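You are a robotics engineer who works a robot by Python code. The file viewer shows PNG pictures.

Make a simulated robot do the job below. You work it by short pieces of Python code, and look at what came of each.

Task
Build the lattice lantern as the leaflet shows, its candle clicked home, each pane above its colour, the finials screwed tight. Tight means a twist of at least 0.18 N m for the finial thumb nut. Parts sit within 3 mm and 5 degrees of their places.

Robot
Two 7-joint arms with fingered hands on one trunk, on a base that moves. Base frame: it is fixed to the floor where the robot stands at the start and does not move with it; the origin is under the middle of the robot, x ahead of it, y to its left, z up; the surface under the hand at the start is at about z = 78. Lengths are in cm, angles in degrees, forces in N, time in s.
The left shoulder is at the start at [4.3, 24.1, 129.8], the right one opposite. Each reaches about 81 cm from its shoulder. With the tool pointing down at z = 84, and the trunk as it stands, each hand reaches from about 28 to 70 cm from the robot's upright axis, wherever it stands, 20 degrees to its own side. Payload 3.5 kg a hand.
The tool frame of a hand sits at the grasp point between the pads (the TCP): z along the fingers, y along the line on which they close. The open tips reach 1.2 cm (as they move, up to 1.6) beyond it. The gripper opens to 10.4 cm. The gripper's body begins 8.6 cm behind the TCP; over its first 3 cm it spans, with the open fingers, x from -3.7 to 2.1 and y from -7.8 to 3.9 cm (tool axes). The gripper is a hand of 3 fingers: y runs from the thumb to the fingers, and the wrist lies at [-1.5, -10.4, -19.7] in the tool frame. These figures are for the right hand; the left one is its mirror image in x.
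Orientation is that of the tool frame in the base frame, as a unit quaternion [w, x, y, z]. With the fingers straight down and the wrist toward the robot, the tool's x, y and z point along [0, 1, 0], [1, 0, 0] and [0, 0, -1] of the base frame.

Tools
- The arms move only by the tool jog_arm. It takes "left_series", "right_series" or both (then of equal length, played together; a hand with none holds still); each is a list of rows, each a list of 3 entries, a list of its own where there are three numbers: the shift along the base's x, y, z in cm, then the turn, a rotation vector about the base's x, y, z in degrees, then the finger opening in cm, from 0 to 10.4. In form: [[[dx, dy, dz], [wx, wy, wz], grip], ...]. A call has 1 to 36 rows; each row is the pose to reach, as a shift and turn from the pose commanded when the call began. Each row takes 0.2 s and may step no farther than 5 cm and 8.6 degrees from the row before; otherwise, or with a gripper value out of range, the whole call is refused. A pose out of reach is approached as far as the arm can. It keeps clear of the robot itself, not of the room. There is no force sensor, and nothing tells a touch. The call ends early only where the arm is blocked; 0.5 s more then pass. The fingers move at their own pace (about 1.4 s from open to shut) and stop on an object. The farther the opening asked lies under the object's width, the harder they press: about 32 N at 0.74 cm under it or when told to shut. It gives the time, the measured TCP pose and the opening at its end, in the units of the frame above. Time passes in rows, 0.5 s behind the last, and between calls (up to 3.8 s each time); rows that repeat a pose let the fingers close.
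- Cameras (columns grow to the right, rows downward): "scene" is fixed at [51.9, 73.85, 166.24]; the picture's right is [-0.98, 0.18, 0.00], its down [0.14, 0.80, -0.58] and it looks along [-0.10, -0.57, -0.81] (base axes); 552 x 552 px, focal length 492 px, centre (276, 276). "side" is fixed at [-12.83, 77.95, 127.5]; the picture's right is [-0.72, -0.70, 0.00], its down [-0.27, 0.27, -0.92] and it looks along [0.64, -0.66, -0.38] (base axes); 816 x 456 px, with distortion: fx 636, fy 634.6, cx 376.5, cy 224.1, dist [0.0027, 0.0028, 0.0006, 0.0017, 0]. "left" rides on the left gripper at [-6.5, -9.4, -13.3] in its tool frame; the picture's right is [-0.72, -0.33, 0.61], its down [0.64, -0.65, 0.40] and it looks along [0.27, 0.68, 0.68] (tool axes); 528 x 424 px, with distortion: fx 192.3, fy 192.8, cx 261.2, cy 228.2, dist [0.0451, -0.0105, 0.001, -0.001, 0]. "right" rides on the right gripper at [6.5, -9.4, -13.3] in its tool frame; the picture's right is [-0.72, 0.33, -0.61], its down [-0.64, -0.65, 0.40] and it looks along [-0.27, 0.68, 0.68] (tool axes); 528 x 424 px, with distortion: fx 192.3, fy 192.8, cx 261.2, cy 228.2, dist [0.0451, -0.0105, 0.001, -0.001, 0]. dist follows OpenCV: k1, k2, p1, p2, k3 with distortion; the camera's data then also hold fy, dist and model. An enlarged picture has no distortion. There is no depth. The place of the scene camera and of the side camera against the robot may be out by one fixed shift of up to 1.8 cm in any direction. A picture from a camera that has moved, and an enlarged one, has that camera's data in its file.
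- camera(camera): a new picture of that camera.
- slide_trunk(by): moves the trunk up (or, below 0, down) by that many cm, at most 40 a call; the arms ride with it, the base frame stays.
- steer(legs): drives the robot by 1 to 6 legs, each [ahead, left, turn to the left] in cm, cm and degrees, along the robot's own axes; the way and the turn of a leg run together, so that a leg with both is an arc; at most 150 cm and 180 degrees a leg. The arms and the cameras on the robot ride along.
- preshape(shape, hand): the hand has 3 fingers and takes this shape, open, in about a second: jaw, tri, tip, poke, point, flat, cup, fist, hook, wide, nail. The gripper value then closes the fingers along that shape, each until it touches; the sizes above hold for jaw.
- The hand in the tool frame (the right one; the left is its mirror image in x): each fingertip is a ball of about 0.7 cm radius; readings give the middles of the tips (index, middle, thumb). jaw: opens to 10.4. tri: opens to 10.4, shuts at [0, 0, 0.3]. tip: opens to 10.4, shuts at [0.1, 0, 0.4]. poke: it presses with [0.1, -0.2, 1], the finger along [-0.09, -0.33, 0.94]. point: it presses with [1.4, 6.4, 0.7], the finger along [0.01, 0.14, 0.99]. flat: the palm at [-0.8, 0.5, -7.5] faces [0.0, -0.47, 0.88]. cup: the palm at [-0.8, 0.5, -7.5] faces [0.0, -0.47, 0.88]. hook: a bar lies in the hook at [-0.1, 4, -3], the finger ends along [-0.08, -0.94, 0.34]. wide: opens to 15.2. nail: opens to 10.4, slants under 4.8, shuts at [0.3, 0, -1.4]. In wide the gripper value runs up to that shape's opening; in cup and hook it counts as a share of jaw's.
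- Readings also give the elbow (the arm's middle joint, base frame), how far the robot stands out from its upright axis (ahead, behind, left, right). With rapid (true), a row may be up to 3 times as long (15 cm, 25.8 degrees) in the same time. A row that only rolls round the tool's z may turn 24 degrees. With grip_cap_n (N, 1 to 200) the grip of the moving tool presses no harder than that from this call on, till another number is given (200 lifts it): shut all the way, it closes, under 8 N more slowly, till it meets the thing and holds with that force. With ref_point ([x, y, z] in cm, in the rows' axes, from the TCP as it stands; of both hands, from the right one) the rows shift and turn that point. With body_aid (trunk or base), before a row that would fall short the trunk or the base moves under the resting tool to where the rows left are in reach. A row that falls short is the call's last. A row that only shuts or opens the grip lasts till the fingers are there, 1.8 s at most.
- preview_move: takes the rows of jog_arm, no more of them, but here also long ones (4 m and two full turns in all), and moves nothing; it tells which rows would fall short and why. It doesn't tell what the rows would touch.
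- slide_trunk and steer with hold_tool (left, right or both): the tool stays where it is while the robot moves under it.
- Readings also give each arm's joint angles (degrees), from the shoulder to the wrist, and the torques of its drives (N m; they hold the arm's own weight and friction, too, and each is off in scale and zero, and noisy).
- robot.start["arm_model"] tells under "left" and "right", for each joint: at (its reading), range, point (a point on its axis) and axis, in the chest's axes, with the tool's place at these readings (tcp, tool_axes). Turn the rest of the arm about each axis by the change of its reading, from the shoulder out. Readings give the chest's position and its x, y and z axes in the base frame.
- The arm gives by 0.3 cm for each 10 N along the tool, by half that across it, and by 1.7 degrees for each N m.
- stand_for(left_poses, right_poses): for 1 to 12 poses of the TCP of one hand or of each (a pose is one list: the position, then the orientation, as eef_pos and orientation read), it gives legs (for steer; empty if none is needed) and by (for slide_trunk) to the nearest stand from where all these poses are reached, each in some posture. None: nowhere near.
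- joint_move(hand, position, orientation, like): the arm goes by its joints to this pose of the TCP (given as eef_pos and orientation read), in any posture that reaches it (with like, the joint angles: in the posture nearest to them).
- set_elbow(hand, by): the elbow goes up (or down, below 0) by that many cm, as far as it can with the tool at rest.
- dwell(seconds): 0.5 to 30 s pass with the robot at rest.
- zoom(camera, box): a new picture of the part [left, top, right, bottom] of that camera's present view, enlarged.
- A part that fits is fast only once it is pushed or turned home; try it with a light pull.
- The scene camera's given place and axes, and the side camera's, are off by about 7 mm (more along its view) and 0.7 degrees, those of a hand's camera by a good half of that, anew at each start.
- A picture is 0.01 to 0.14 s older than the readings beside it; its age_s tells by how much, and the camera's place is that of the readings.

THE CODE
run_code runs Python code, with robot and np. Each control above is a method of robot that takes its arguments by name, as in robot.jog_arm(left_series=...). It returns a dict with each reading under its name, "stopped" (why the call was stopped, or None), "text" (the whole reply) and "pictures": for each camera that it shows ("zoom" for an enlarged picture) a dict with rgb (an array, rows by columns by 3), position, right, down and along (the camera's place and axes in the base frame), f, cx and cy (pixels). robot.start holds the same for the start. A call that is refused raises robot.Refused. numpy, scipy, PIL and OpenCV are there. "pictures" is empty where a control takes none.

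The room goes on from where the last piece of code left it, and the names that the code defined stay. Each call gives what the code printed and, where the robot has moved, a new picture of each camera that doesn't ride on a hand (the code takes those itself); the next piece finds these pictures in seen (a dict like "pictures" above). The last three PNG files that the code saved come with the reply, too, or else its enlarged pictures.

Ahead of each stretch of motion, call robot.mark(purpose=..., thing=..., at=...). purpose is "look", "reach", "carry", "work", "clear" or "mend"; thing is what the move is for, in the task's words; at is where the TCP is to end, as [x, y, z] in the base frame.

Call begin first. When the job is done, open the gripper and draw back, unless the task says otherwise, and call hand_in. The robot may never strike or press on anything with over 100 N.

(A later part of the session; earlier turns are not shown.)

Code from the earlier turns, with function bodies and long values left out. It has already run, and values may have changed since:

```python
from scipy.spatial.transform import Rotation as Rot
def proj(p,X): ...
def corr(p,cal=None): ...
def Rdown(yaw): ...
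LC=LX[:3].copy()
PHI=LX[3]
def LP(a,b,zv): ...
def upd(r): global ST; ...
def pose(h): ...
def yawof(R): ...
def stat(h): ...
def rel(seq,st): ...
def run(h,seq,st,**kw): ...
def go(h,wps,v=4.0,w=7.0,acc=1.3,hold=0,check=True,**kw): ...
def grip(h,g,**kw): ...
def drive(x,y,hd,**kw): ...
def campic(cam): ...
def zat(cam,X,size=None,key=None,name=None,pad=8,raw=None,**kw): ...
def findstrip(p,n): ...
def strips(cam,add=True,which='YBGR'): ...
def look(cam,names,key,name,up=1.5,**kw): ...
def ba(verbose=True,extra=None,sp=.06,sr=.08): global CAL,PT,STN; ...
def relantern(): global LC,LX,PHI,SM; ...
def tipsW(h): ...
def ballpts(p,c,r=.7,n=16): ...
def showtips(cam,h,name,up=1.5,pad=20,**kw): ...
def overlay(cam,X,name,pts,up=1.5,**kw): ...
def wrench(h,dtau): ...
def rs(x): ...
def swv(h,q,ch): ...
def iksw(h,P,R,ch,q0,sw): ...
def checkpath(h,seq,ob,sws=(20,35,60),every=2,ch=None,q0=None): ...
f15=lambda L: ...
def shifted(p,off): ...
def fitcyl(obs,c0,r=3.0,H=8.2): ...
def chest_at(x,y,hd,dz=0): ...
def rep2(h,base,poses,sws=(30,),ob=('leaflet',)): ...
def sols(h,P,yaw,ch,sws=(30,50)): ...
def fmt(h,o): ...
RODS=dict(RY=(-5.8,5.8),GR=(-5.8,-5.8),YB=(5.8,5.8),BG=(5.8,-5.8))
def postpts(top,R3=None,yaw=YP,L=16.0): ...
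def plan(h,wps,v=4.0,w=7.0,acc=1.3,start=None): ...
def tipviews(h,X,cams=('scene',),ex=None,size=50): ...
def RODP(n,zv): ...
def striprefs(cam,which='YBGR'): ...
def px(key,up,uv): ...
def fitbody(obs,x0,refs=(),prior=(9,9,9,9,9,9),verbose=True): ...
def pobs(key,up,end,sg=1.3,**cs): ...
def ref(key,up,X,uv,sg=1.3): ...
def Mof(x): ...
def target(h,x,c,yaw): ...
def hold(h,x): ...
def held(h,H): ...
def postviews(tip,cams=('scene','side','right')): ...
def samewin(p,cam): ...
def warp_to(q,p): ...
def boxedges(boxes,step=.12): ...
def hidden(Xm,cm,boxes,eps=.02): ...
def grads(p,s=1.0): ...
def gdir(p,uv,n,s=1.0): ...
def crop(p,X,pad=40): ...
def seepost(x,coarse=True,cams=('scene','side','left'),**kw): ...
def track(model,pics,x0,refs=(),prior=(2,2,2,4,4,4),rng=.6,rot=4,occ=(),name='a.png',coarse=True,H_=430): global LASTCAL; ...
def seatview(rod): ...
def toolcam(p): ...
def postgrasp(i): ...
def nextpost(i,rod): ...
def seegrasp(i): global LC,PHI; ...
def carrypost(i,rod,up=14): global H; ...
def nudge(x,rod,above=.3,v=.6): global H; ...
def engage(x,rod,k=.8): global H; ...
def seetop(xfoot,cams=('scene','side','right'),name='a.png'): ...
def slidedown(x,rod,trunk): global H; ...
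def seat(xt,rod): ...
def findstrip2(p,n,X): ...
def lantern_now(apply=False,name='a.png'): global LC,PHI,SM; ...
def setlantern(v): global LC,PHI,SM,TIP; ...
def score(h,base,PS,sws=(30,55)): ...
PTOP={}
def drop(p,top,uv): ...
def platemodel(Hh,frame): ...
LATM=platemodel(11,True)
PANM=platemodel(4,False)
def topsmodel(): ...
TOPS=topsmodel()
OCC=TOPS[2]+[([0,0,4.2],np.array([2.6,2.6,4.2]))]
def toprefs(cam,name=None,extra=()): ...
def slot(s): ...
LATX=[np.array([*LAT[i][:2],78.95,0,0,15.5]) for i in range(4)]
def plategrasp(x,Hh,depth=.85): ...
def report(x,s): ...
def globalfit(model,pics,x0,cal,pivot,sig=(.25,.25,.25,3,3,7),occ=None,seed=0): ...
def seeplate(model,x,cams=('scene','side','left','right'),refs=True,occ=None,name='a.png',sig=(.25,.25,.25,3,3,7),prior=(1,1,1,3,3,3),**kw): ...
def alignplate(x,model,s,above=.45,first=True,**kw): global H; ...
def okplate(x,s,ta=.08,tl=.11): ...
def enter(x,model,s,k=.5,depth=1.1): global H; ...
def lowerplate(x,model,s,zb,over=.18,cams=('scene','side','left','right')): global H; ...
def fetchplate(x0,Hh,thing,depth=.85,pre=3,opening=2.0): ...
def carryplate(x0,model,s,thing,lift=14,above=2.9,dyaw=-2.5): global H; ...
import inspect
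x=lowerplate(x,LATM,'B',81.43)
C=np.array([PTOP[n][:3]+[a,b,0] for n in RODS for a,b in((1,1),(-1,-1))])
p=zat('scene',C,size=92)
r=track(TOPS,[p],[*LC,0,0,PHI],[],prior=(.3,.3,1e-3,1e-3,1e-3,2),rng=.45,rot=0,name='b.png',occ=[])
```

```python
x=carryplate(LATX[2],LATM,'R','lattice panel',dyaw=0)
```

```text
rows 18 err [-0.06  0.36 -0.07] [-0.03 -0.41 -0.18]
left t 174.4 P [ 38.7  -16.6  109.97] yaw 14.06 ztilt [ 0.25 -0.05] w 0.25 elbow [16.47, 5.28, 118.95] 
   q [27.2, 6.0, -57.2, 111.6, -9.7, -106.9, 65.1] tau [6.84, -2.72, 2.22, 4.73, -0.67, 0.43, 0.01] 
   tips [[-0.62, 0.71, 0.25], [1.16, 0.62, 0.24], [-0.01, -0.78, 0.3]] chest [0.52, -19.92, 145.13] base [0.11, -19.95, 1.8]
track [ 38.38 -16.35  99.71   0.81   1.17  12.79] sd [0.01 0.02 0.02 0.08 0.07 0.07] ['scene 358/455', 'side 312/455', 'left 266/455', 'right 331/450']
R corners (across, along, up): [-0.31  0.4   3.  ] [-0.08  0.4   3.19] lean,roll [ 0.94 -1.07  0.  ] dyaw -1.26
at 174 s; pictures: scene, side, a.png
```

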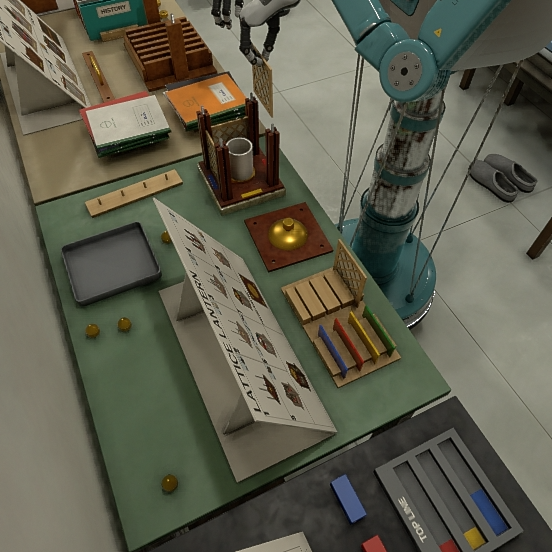

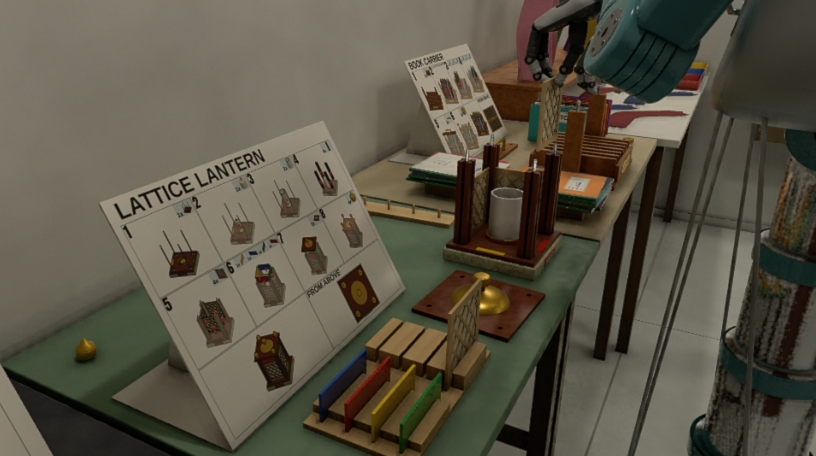

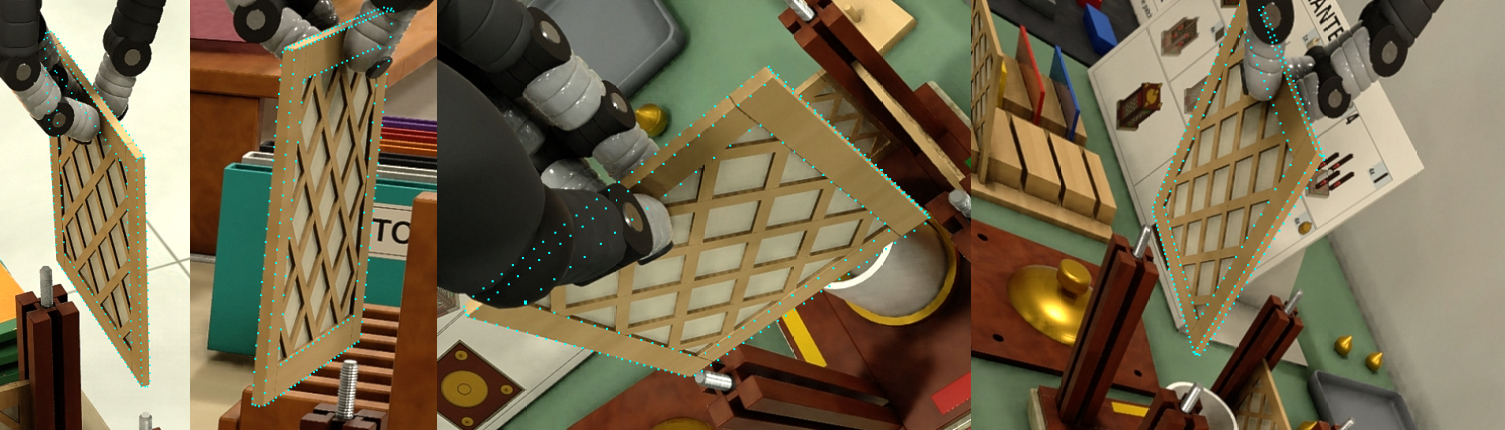

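```python
x=alignplate(x,LATM,'R')
print(okplate(x,'R'))
if okplate(x,'R'): x=enter(x,LATM,'R')
```

```text
rows 6 err [ 0.15 -0.26 -0.11] [-0.03 -0.06 -0.04]
track [ 38.31 -17.06  96.96  -1.4    2.96  14.98] sd [0.01 0.02 0.02 0.09 0.07 0.07] ['scene 316/455', 'side 319/455', 'left 276/455', 'right 323/455']
R corners (across, along, up): [-0.35 -0.27  0.39] [-0.52 -0.27  0.29] lean,roll [3.21 0.64 0.  ] dyaw 0.93
w 0.12 [[-0.54, 0.61, 0.46], [1.05, 0.69, 0.35], [-0.01, -0.78, 0.3]]
False
at 176 s; pictures: scene, side, a.png
```

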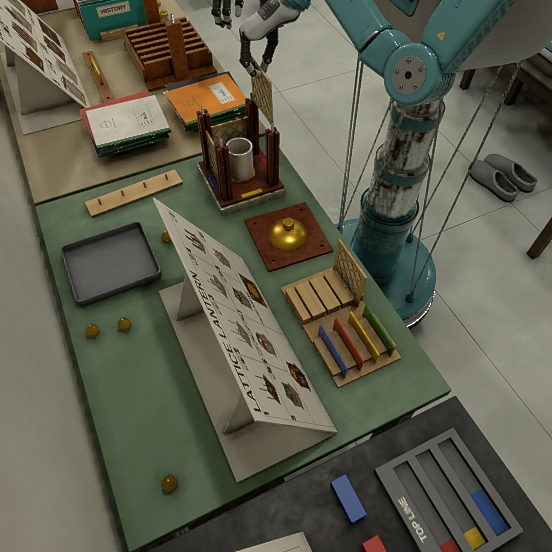

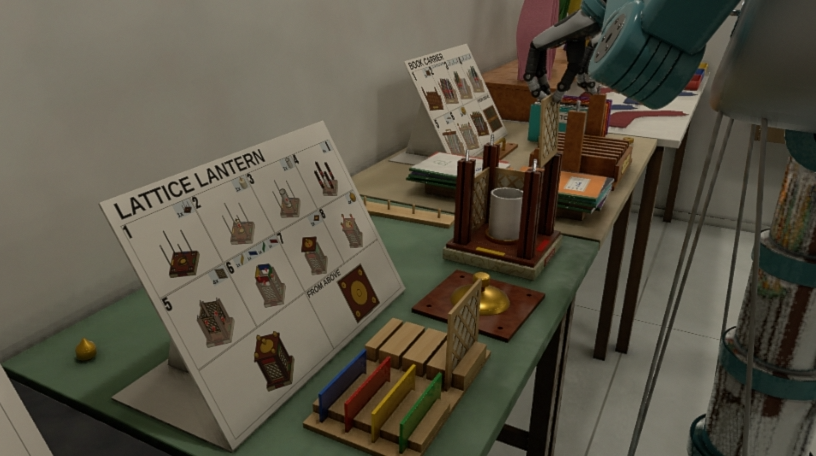

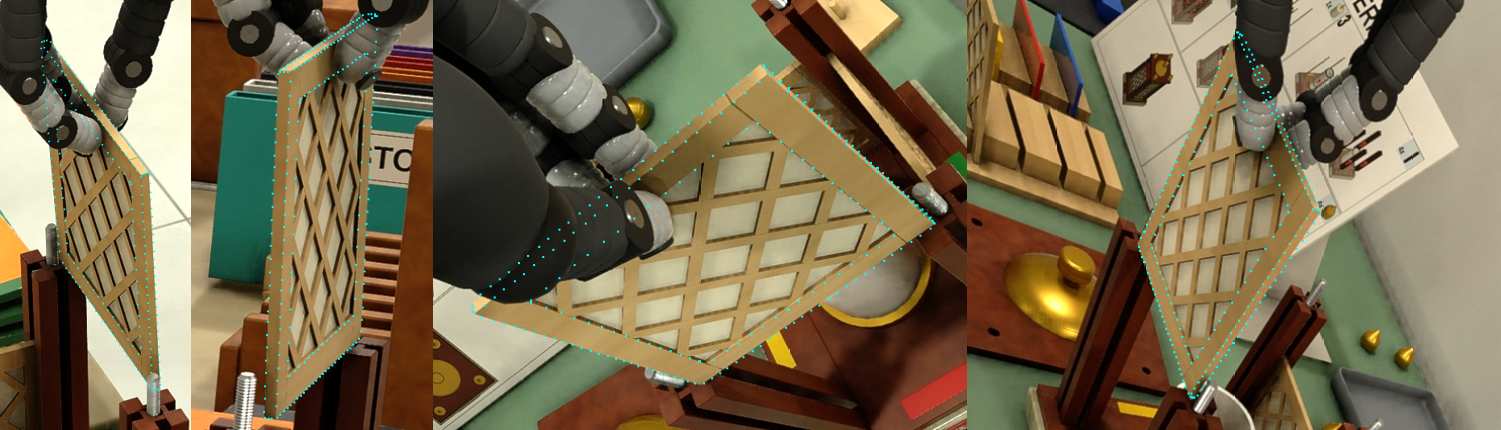

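```python
x=alignplate(x,LATM,'R',above=.22,first=False)
print(okplate(x,'R'))
if okplate(x,'R'): x=enter(x,LATM,'R')
```

```text
rows 7 err [0.01 0.18 0.23] [0.27 0.4  0.5 ]
track [ 38.55 -16.69  96.89  -0.03   0.57  14.53] sd [0.01 0.02 0.02 0.09 0.07 0.08] ['scene 337/455', 'side 320/455', 'left 292/455', 'right 321/455']
R corners (across, along, up): [-0.06  0.03  0.26] [-0.15  0.03  0.28] lean,roll [ 0.56 -0.11  0.  ] dyaw 0.48
w 0.12 [[-0.54, 0.61, 0.46], [1.05, 0.69, 0.35], [-0.01, -0.78, 0.3]]
False
at 177 s; pictures: scene, side, a.png
```

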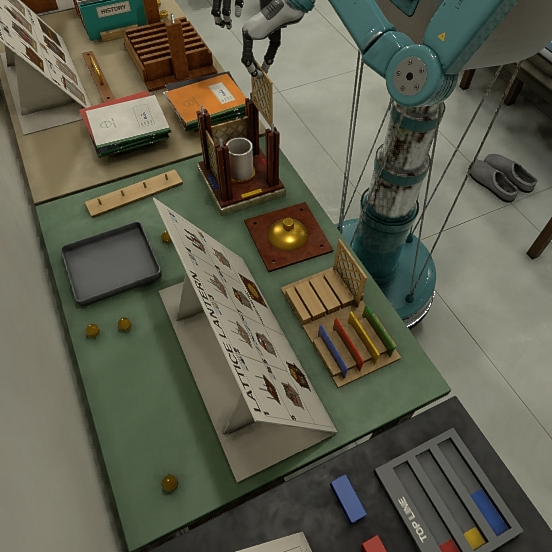

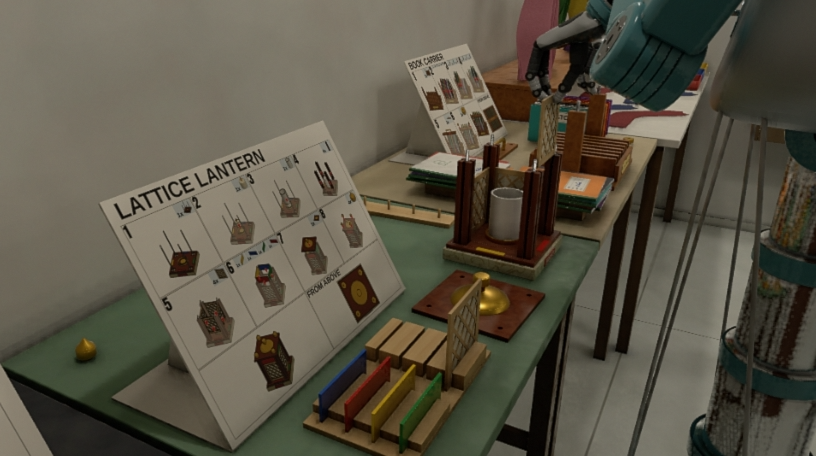

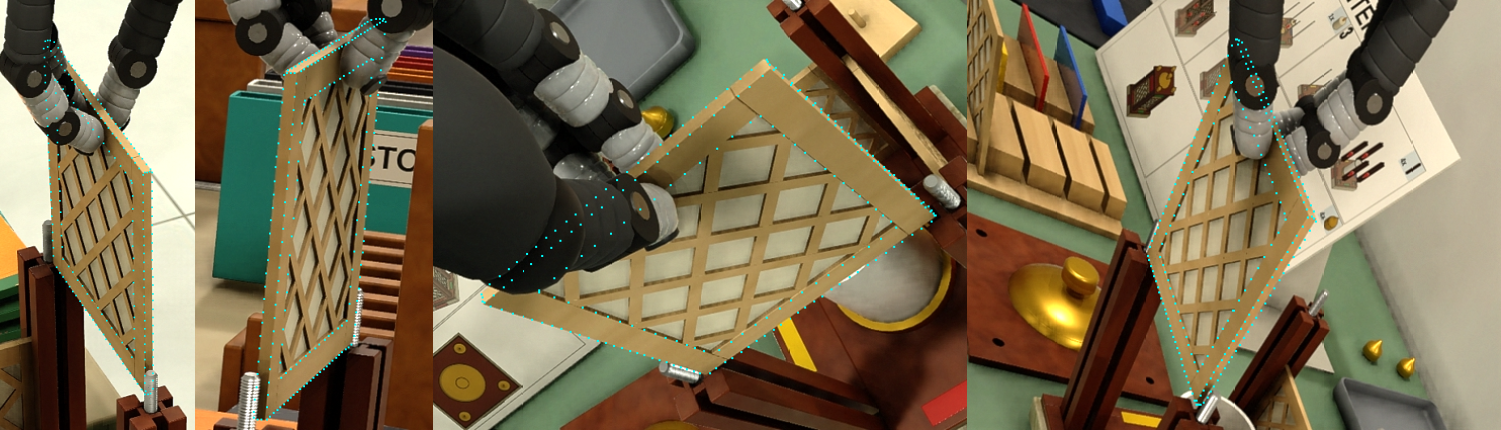

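```python
x=enter(x,LATM,'R',k=1.0)
```

```text
rows 4 err [-0.12 -0.01 -0.04] [ 0.09 -0.07  0.  ]
F [-0.32  0.54  0.14]
track [ 38.65 -16.65  95.46  -0.4    0.22  14.52] sd [0.01 0.02 0.02 0.09 0.08 0.08] ['scene 344/450', 'side 313/450', 'left 278/450', 'right 294/450']
R corners (across, along, up): [ 0.04  0.05 -1.13] [-0.05  0.05 -1.19] lean,roll [0.31 0.34 0.  ] dyaw 0.47
slip -0.017205082871967647
at 178 s; pictures: scene, side, a.png
```

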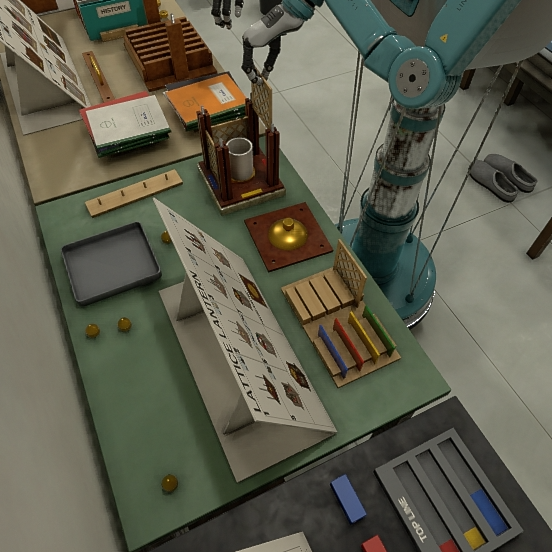

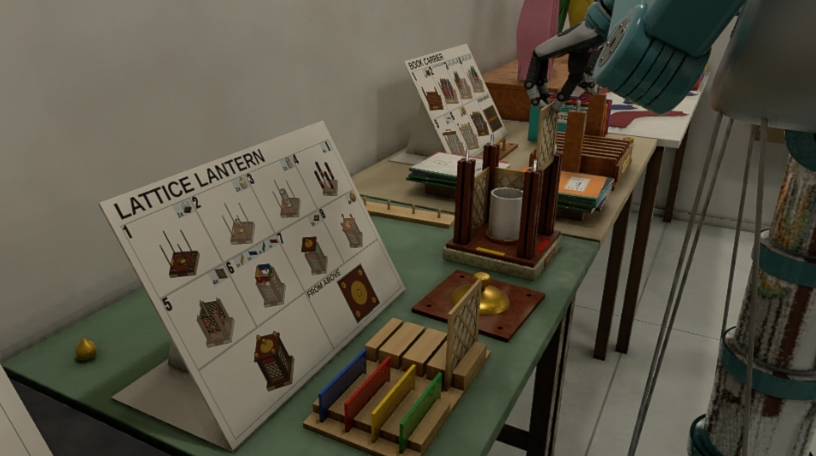

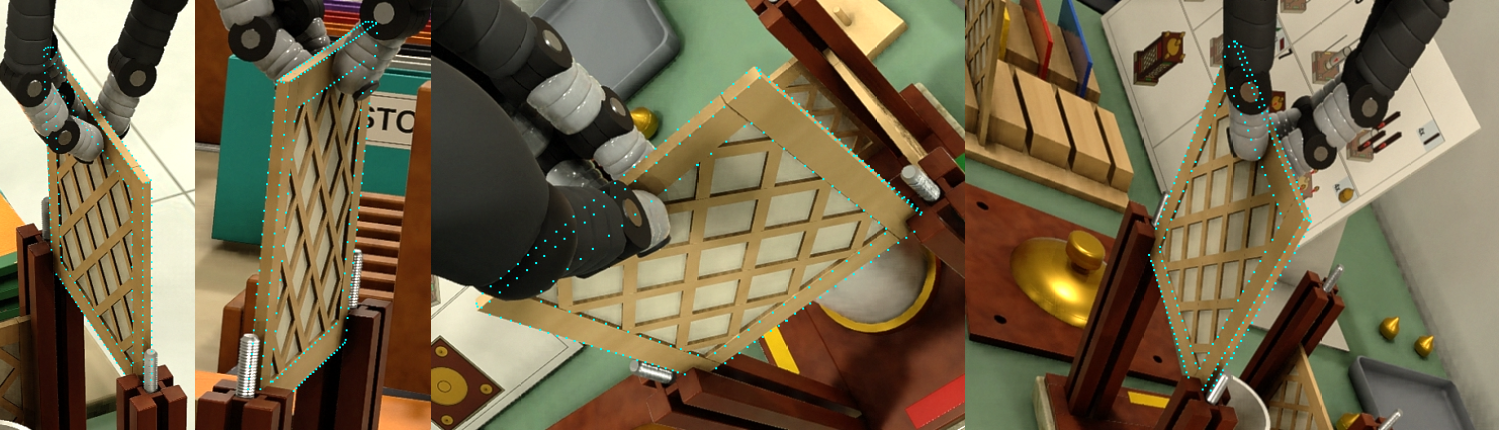

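```python
print(OCC)
p=zat('side',LC+[0,0,10],size=150,name='a.png',key='tmp')
for z in (89,90,91,92):
    print(z,proj(corr(p),LC*[1,1,0]+[0,0,z]))
print([k for k in PT.keys()])
```

```text
[(array([-6.62,  5.05,  7.16]), array([0.42, 0.42, 8.  ])), (array([-6.62,  6.49,  7.16]), array([0.42, 0.42, 8.  ])), (array([-5.18,  5.05,  7.16]), array([0.42, 0.42, 8.  ])), (array([-5.18,  6.49,  7.16]), array([0.42, 0.42, 8.  ])), (array([-5.9 ,  5.77,  7.16]), array([0.52, 0.52, 8.  ])), (array([-6.59, -6.47,  7.19]), array([0.42, 0.42, 8.  ])), (array([-6.59, -5.03,  7.19]), array([0.42, 0.42, 8.  ])), (array([-5.15, -6.47,  7.19]), array([0.42, 0.42, 8.  ])), (array([-5.15, -5.03,  7.19]), array([0.42, 0.42, 8.  ])), (array([-5.87, -5.75,  7.19]), array([0.52, 0.52, 8.  ])), (array([5.08, 5.15, 7.17]), array([0.42, 0.42, 8.  ])), (array([5.08, 6.59, 7.17]), array([0.42, 0.42, 8.  ])), (array([6.52, 5.15, 7.17]), array([0.42, 0.42, 8.  ])), (array([6.52, 6.59, 7.17]), array([0.42, 0.42, 8.  ])), (array([5.8 , 5.87, 7.17]), array([0.52, 0.52, 8.  ])), (array([ 5.02, -6.5 ,  7.19]), array([0.42, 0.42, 8.  ])), (array([ 5.02, -5.06,  7.19]), array([0.42, 0.42, 8.  ])), (array([ 6.46, -6.5 ,  7.19]), array([0.42, 0.42, 8.  ])), (array([ 6.46, -5.06,  7.19]), array([0.42, 0.42, 8.  ])), (array([ 5.74, -5.78,  7.19]), array([0.52, 0.52, 8.  ])), ([0, 0, 4.2], array([2.6, 2.6, 4.2]))]
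89 [402.41 295.61]
90 [404.8  267.07]
91 [407.21 238.33]
92 [409.64 209.39]
['Y0', 'Y1', 'Y2', 'Y3', 'B0', 'B1', 'B2', 'B3', 'G0', 'G1', 'G2', 'G3', 'R1', 'R2', 'R3', 'R0', 'rh0', 'rh1', 'rh3', 'rh2', 'rc0', 'rc1', 'rc3', 'rc2', 'knob', 'bc1', 'bc2', 'P3', 'P2', 'P1', 'P0', 'pb1', 'pb2', 'pb3', 'flame', 'lf0', 'rodBG', 'rodYB', 'rodGR', 'L0n', 'L0p', 'L1n', 'L1p', 'L2n', 'L2p', 'L3n', 'L3p', 'Bn', 'Rn', 'Yn', 'Gn', 'Bp', 'flame2', 'f2', 'f1']
at 178 s; pictures: a.png
```

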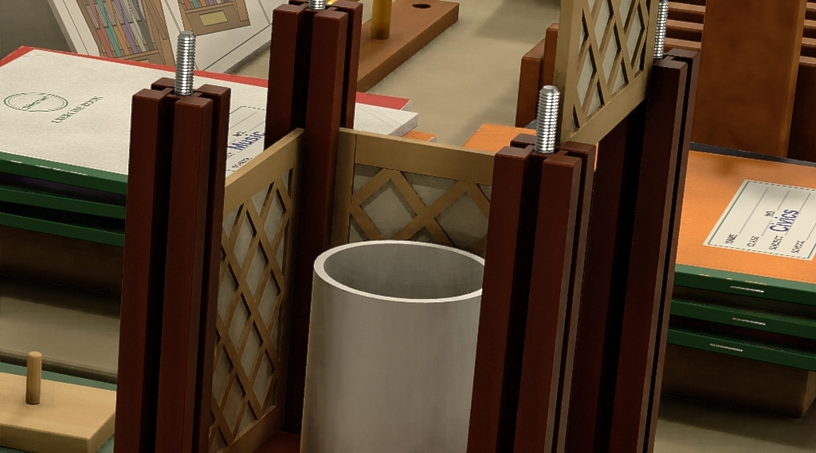

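```python
x=lowerplate(x,LATM,'R',81.43)
```

```text
rows 9 err [ 0.08 -0.03 -0.12] [-0.4  -0.18 -0.34]
F [ 2.35 -0.54  0.62]
track [ 38.62 -16.4   81.44   0.04   0.25  13.86] sd [0.01 0.03 0.02 0.21 0.09 0.14] ['scene 278/445', 'side 251/445', 'left 164/398', 'right 189/309']
bottom z 81.44 want 81.43 by arm 81.13
at 181 s; pictures: scene, side, a.png
```

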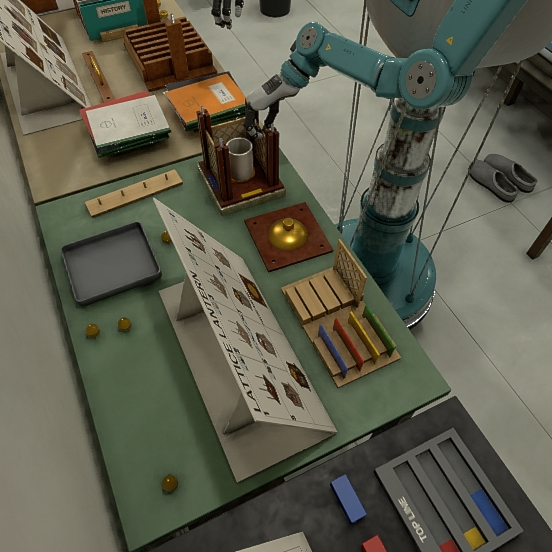

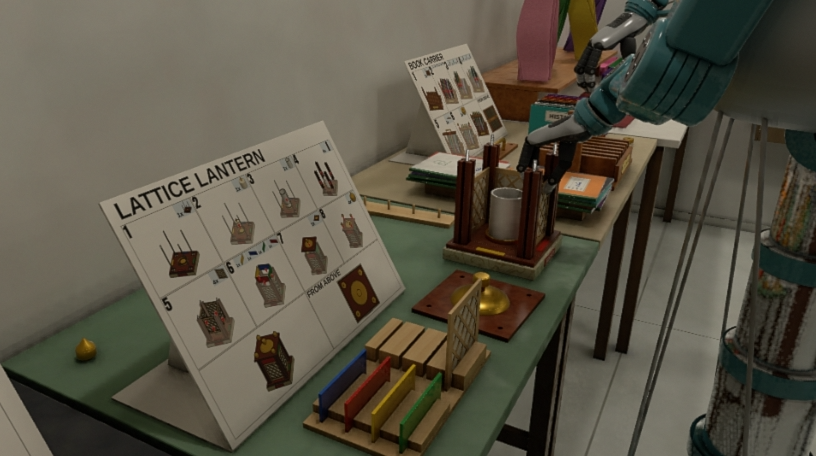

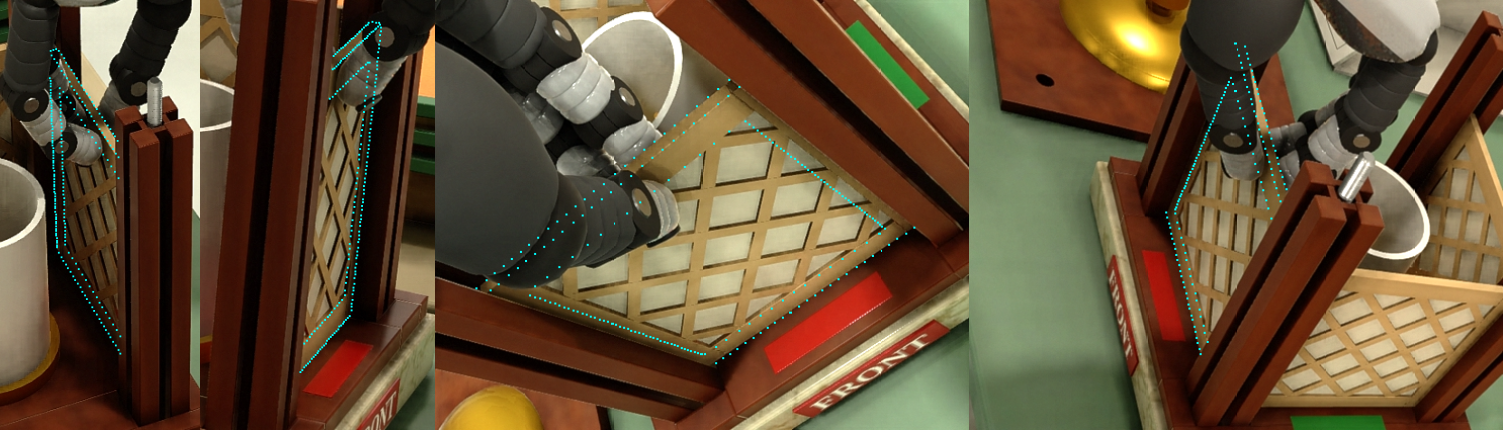

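```python
fetchplate(LATX[3],11,'lattice panel',pre=0)
stat('left')
v=lantern_now(name='b.png')
if np.abs(v-[*LC[:2],PHI]).max()<.15:
    x=carryplate(LATX[3],LATM,'Y','lattice panel',dyaw=0)
```

```text
rows 20 err [-0.34 -0.12  0.  ] [ 0.18 -0.14  0.19]
plate top in tool [ 0.13  0.21 -0.5 ]
w 0.23 [[-0.63, 0.71, 0.36], [1.08, 0.75, 0.39], [-0.01, -0.89, 0.29]]
left t 187.4 P [27.   19.84 89.47] yaw 15.69 ztilt [0.14 0.18] w 0.23 elbow [-0.16, 29.63, 128.9] 
   q [-10.2, 62.0, -45.3, 101.8, -13.5, -39.1, 93.2] tau [2.49, 9.33, 2.57, 2.56, -0.53, 0.12, 0.04] 
   tips [[-0.63, 0.71, 0.36], [1.08, 0.75, 0.39], [-0.01, -0.89, 0.29]] chest [0.63, -20.01, 144.88] base [0.11, -19.95, 1.8]
lantern [ 44.38 -15.28  13.88] moved [-0.  0. -0.] ['Y', 'B'] 0.02
rows 21 err [ 0.07  0.01 -0.06] [ 0.07 -0.18 -0.31]
left t 191.8 P [ 42.85  -9.46 109.98] yaw -75.75 ztilt [ 0.36 -0.07] w 0.0 elbow [21.31, 20.48, 128.55] 
   q [48.6, 35.9, -60.0, 97.1, 75.1, -62.6, -30.6] tau [9.38, 2.14, 4.18, 3.07, 0.37, 0.63, 0.05] 
   tips [[-0.63, 0.71, 0.36], [1.1, 0.64, 0.39], [0.03, -0.87, 0.4]] chest [0.6, -19.99, 144.93] base [0.11, -19.95, 1.8]
track [ 42.75  -8.66  99.61   3.83   1.52 -71.83] sd [0.01 0.02 0.02 0.1  0.07 0.13] ['scene 371/455', 'side 306/456', 'left 347/455', 'right 302/450']
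Y corners (across, along, up): [-0.66  0.08  3.01] [-1.34  0.06  2.97] lean,roll [4.08 0.52 0.  ] dyaw 3.79
at 192 s; pictures: scene, side, b.png, a.png
```

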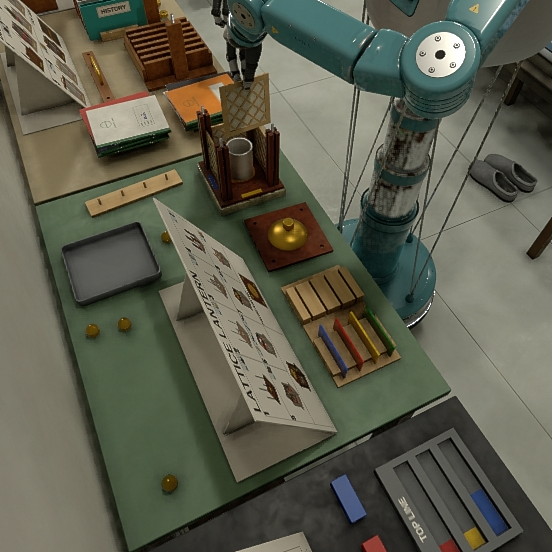

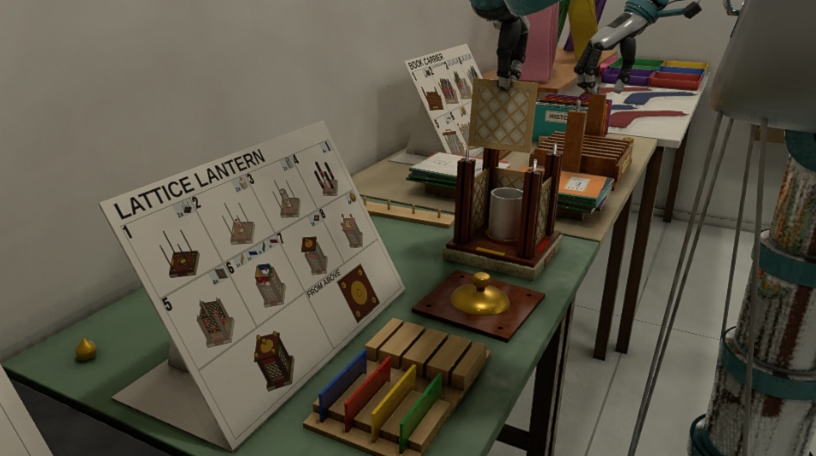

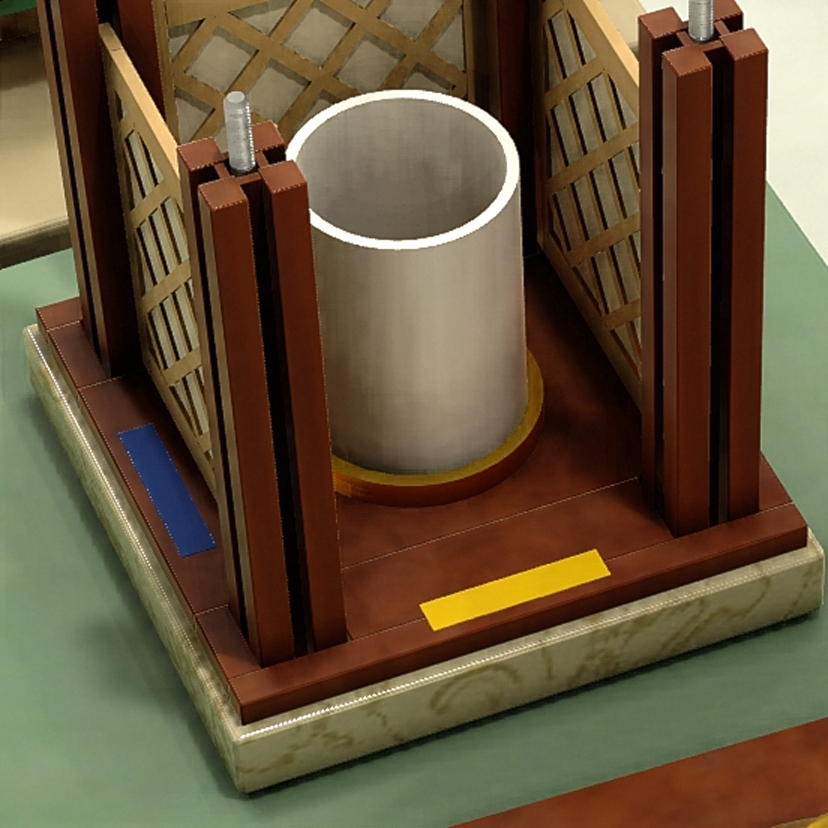

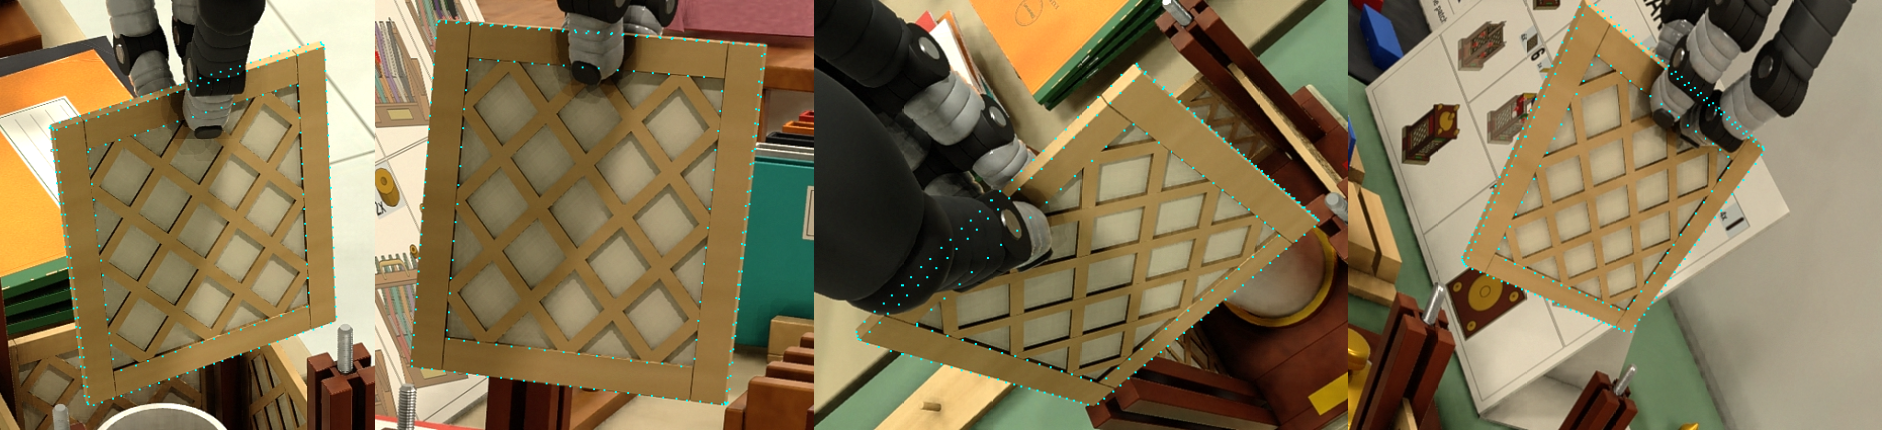

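```python
x=alignplate(x,LATM,'Y',above=.4)
print(okplate(x,'Y'))
if okplate(x,'Y',.12,.14): x=enter(x,LATM,'Y',k=.8)
```

```text
rows 8 err [ 0.15  0.16 -0.01] [-0.14  0.42 -0.03]
track [ 43.    -9.59  96.93   0.32   0.38 -75.57] sd [0.01 0.02 0.01 0.1  0.07 0.13] ['scene 348/455', 'side 339/456', 'left 330/455', 'right 304/455']
Y corners (across, along, up): [-0.04  0.08  0.34] [-0.05  0.08  0.28] lean,roll [0.4  0.29 0.  ] dyaw 0.05
w 0.0 [[-0.63, 0.71, 0.36], [1.1, 0.64, 0.39], [0.03, -0.87, 0.4]]
True
rows 4 err [-0.06  0.02  0.01] [0. 0. 0.]
F [-0.05  0.12 -0.13]
track [ 42.93  -9.6   95.56   0.16   0.31 -75.56] sd [0.01 0.02 0.01 0.1  0.07 0.13] ['scene 362/450', 'side 321/450', 'left 349/450', 'right 313/450']
Y corners (across, along, up): [-0.04  0.01 -1.03] [-0.05  0.01 -1.08] lean,roll [0.24 0.26 0.  ] dyaw 0.06
slip 0.03361480676790052
at 195 s; pictures: scene, side, a.png
```

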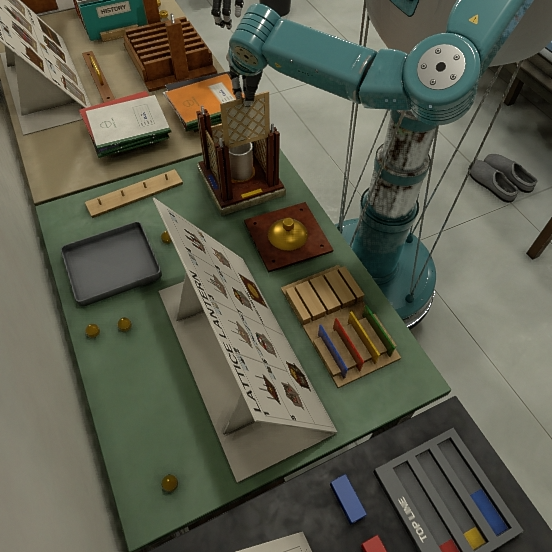

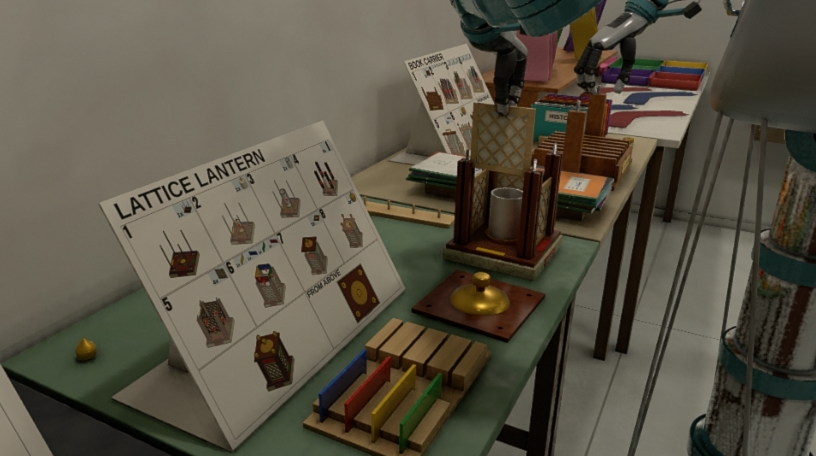

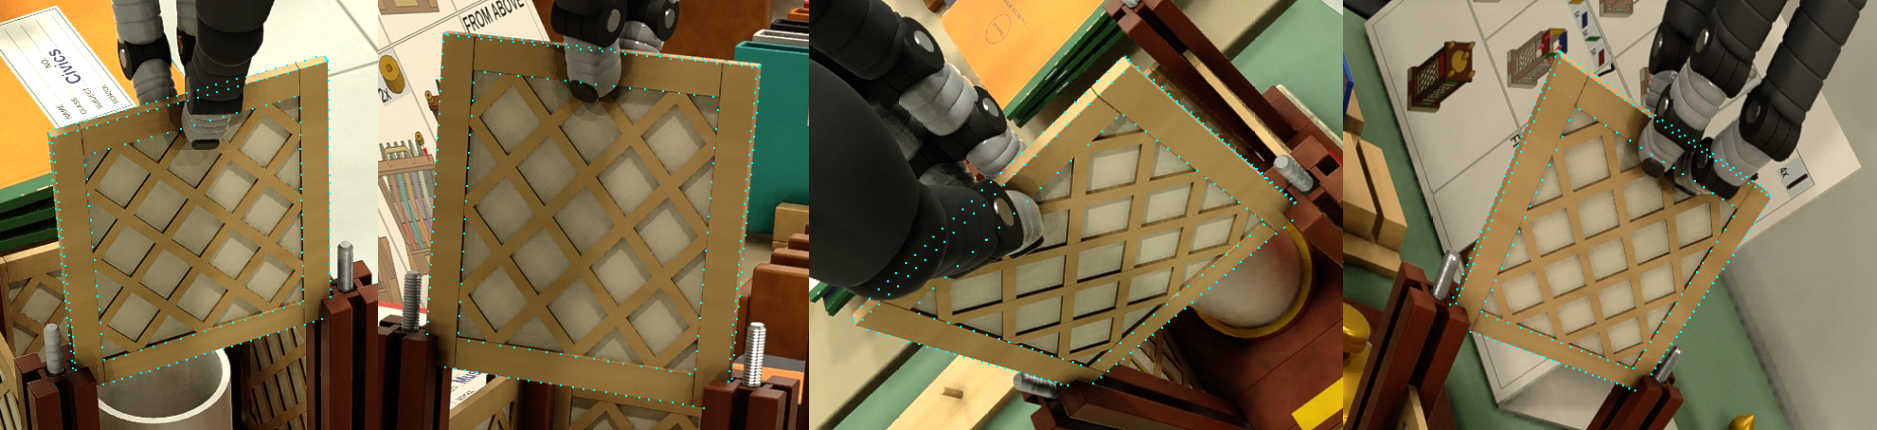

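```python
x=lowerplate(x,LATM,'Y',81.43)
print(PANM[2], LATX)
PANX={}
for n,c in zip('BRYG',[np.array([33.76,34.54])]+[PT[k+'n'][:2]+5.12*np.array([-.267,.964]) for k in 'RYG']):
    PANX[n]=np.array([c[0],c[1],78.95,0,0,15.5])
C8=np.array([PANX[n][:3]+[0,b,c] for n in 'BG' for b in(-6,6) for c in(0,4)])
pics=[zat('scene',C8,pad=8,name='b.png'),zat('side',C8,pad=8,name='c.png')]
print(PANX)
```

```text
rows 9 err [-0.1  -0.14  0.24] [ 0.09 -0.16  0.08]
F [-0.26  2.63  6.67]
track [ 42.95  -9.66  81.39   0.4   -0.09 -75.55] sd [0.02 0.02 0.01 0.1  0.1  0.13] ['scene 316/398', 'side 299/398', 'left 306/401', 'right 173/355']
bottom z 81.39 want 81.43 by arm 81.50
[([0, 0, 2.0], array([0.2 , 5.12, 2.  ]))] [array([37.  , 22.74, 78.95,  0.  ,  0.  , 15.5 ]), array([33.72, 21.83, 78.95,  0.  ,  0.  , 15.5 ]), array([30.44, 20.94, 78.95,  0.  ,  0.  , 15.5 ]), array([27.17, 20.  , 78.95,  0.  ,  0.  , 15.5 ])]
{'B': array([33.76, 34.54, 78.95,  0.  ,  0.  , 15.5 ]), 'R': array([30.48, 33.6 , 78.95,  0.  ,  0.  , 15.5 ]), 'Y': array([27.2 , 32.71, 78.95,  0.  ,  0.  , 15.5 ]), 'G': array([23.89, 31.75, 78.95,  0.  ,  0.  , 15.5 ])}
at 197 s; pictures: scene, side, a.png, b.png, c.png
```

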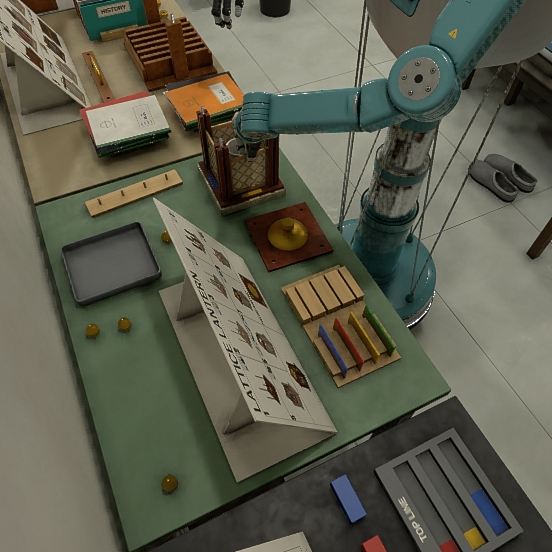

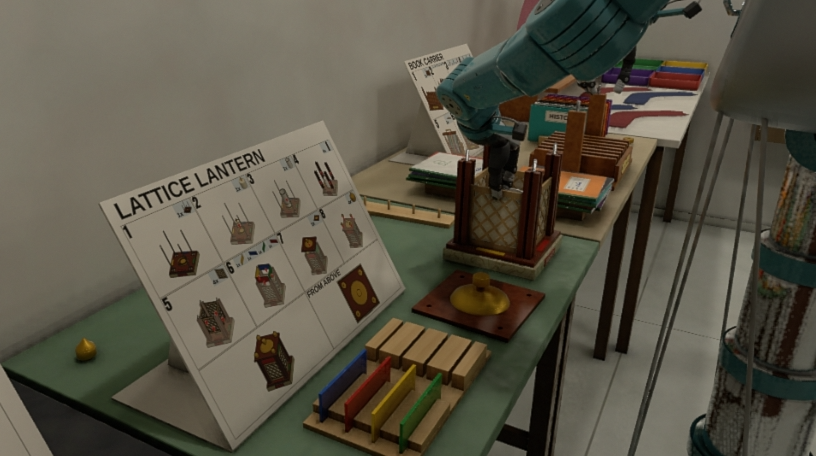

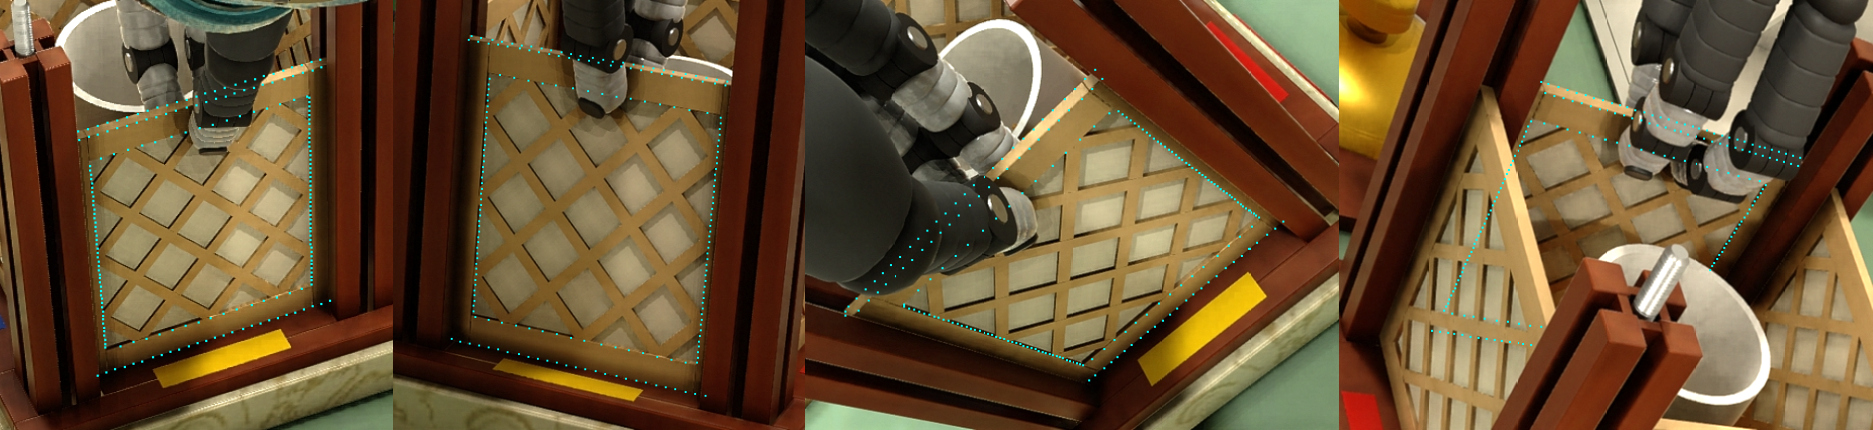

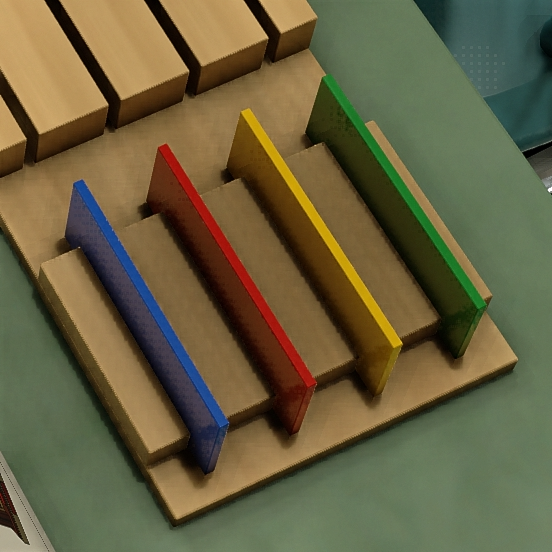

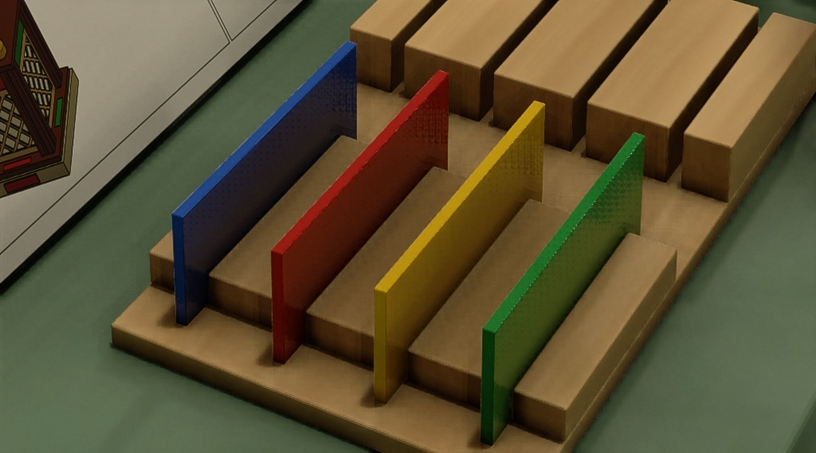

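```python
Xm,Tm,bx=PANM
PANU=(Xm[Xm[:,2]>1.6],Tm[Xm[:,2]>1.6],bx)
for n in 'BRYG':
    x0=PANX[n];C8=np.array([x0[:3]+Mof(x0)@[0,b,c] for b in(-5.5,5.5) for c in(0,4)])
    pics=[zat('scene',C8,size=92),zat('side',C8,size=150)]
    PANX[n]=track(PANU,pics,x0,[],prior=(.5,.5,.1,.3,1.5,1.5),rng=.3,rot=1,name='a.png' if n=='B' else ('b.png' if n=='G' else None))
print(PANX)
P,R=pose('left');st=(P,R)
for n in 'BRYG':
    x0=PANX[n];Rg=Rdown(x0[5]);Pg=x0[:3]+Mof(x0)@[0,0,4-.85+.35]-Rg@[.1,-.15,0]
    rows=[[[0,0,12],[0,0,0],2],[(Pg+[0,0,10]-P).tolist(),Rot.from_matrix(Rg@R.T).as_rotvec(degrees=True).tolist(),2],[(Pg-P).tolist(),Rot.from_matrix(Rg@R.T).as_rotvec(degrees=True).tolist(),2]]
    print(n,Pg,robot.preview_move(left_series=rows)['text'])
```

```text
track [33.79 34.53 78.91 -0.1  -0.3  15.29] sd [0.03 0.03 0.03 0.12 0.35 0.06] ['scene 315/332', 'side 321/332']
track [30.49 33.62 78.91 -0.25 -0.26 15.34] sd [0.03 0.03 0.03 0.12 0.34 0.06] ['scene 307/332', 'side 318/332']
track [27.23 32.72 78.89 -0.18 -0.79 15.26] sd [0.03 0.03 0.03 0.12 0.33 0.06] ['scene 253/332', 'side 288/332']
track [23.92 31.8  78.88 -0.26 -0.53 15.31] sd [0.03 0.03 0.03 0.12 0.3  0.06] ['scene 327/332', 'side 331/332']
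{'B': array([33.79, 34.53, 78.91, -0.1 , -0.3 , 15.29]), 'R': array([30.49, 33.62, 78.91, -0.25, -0.26, 15.34]), 'Y': array([27.23, 32.72, 78.89, -0.18, -0.79, 15.26]), 'G': array([23.92, 31.8 , 78.88, -0.26, -0.53, 15.31])}
B [33.94 34.48 82.41] every row is in reach
left fingertips at the last pose, as now bent (base frame): [[34.8, 34.1, 81.8], [34.4, 35.7, 81.8], [33.2, 34.3, 81.9]]
R [30.65 33.58 82.41] every row is in reach
left fingertips at the last pose, as now bent (base frame): [[31.5, 33.2, 81.8], [31.1, 34.8, 81.8], [29.9, 33.4, 81.9]]
Y [27.36 32.67 82.39] every row is in reach
left fingertips at the last pose, as now bent (base frame): [[28.2, 32.3, 81.7], [27.8, 33.9, 81.7], [26.6, 32.5, 81.8]]
G [24.06 31.76 82.38] every row is in reach
left fingertips at the last pose, as now bent (base frame): [[24.9, 31.4, 81.7], [24.5, 33.0, 81.7], [23.3, 31.6, 81.8]]
at 197 s; pictures: scene, side, a.png, b.png
```

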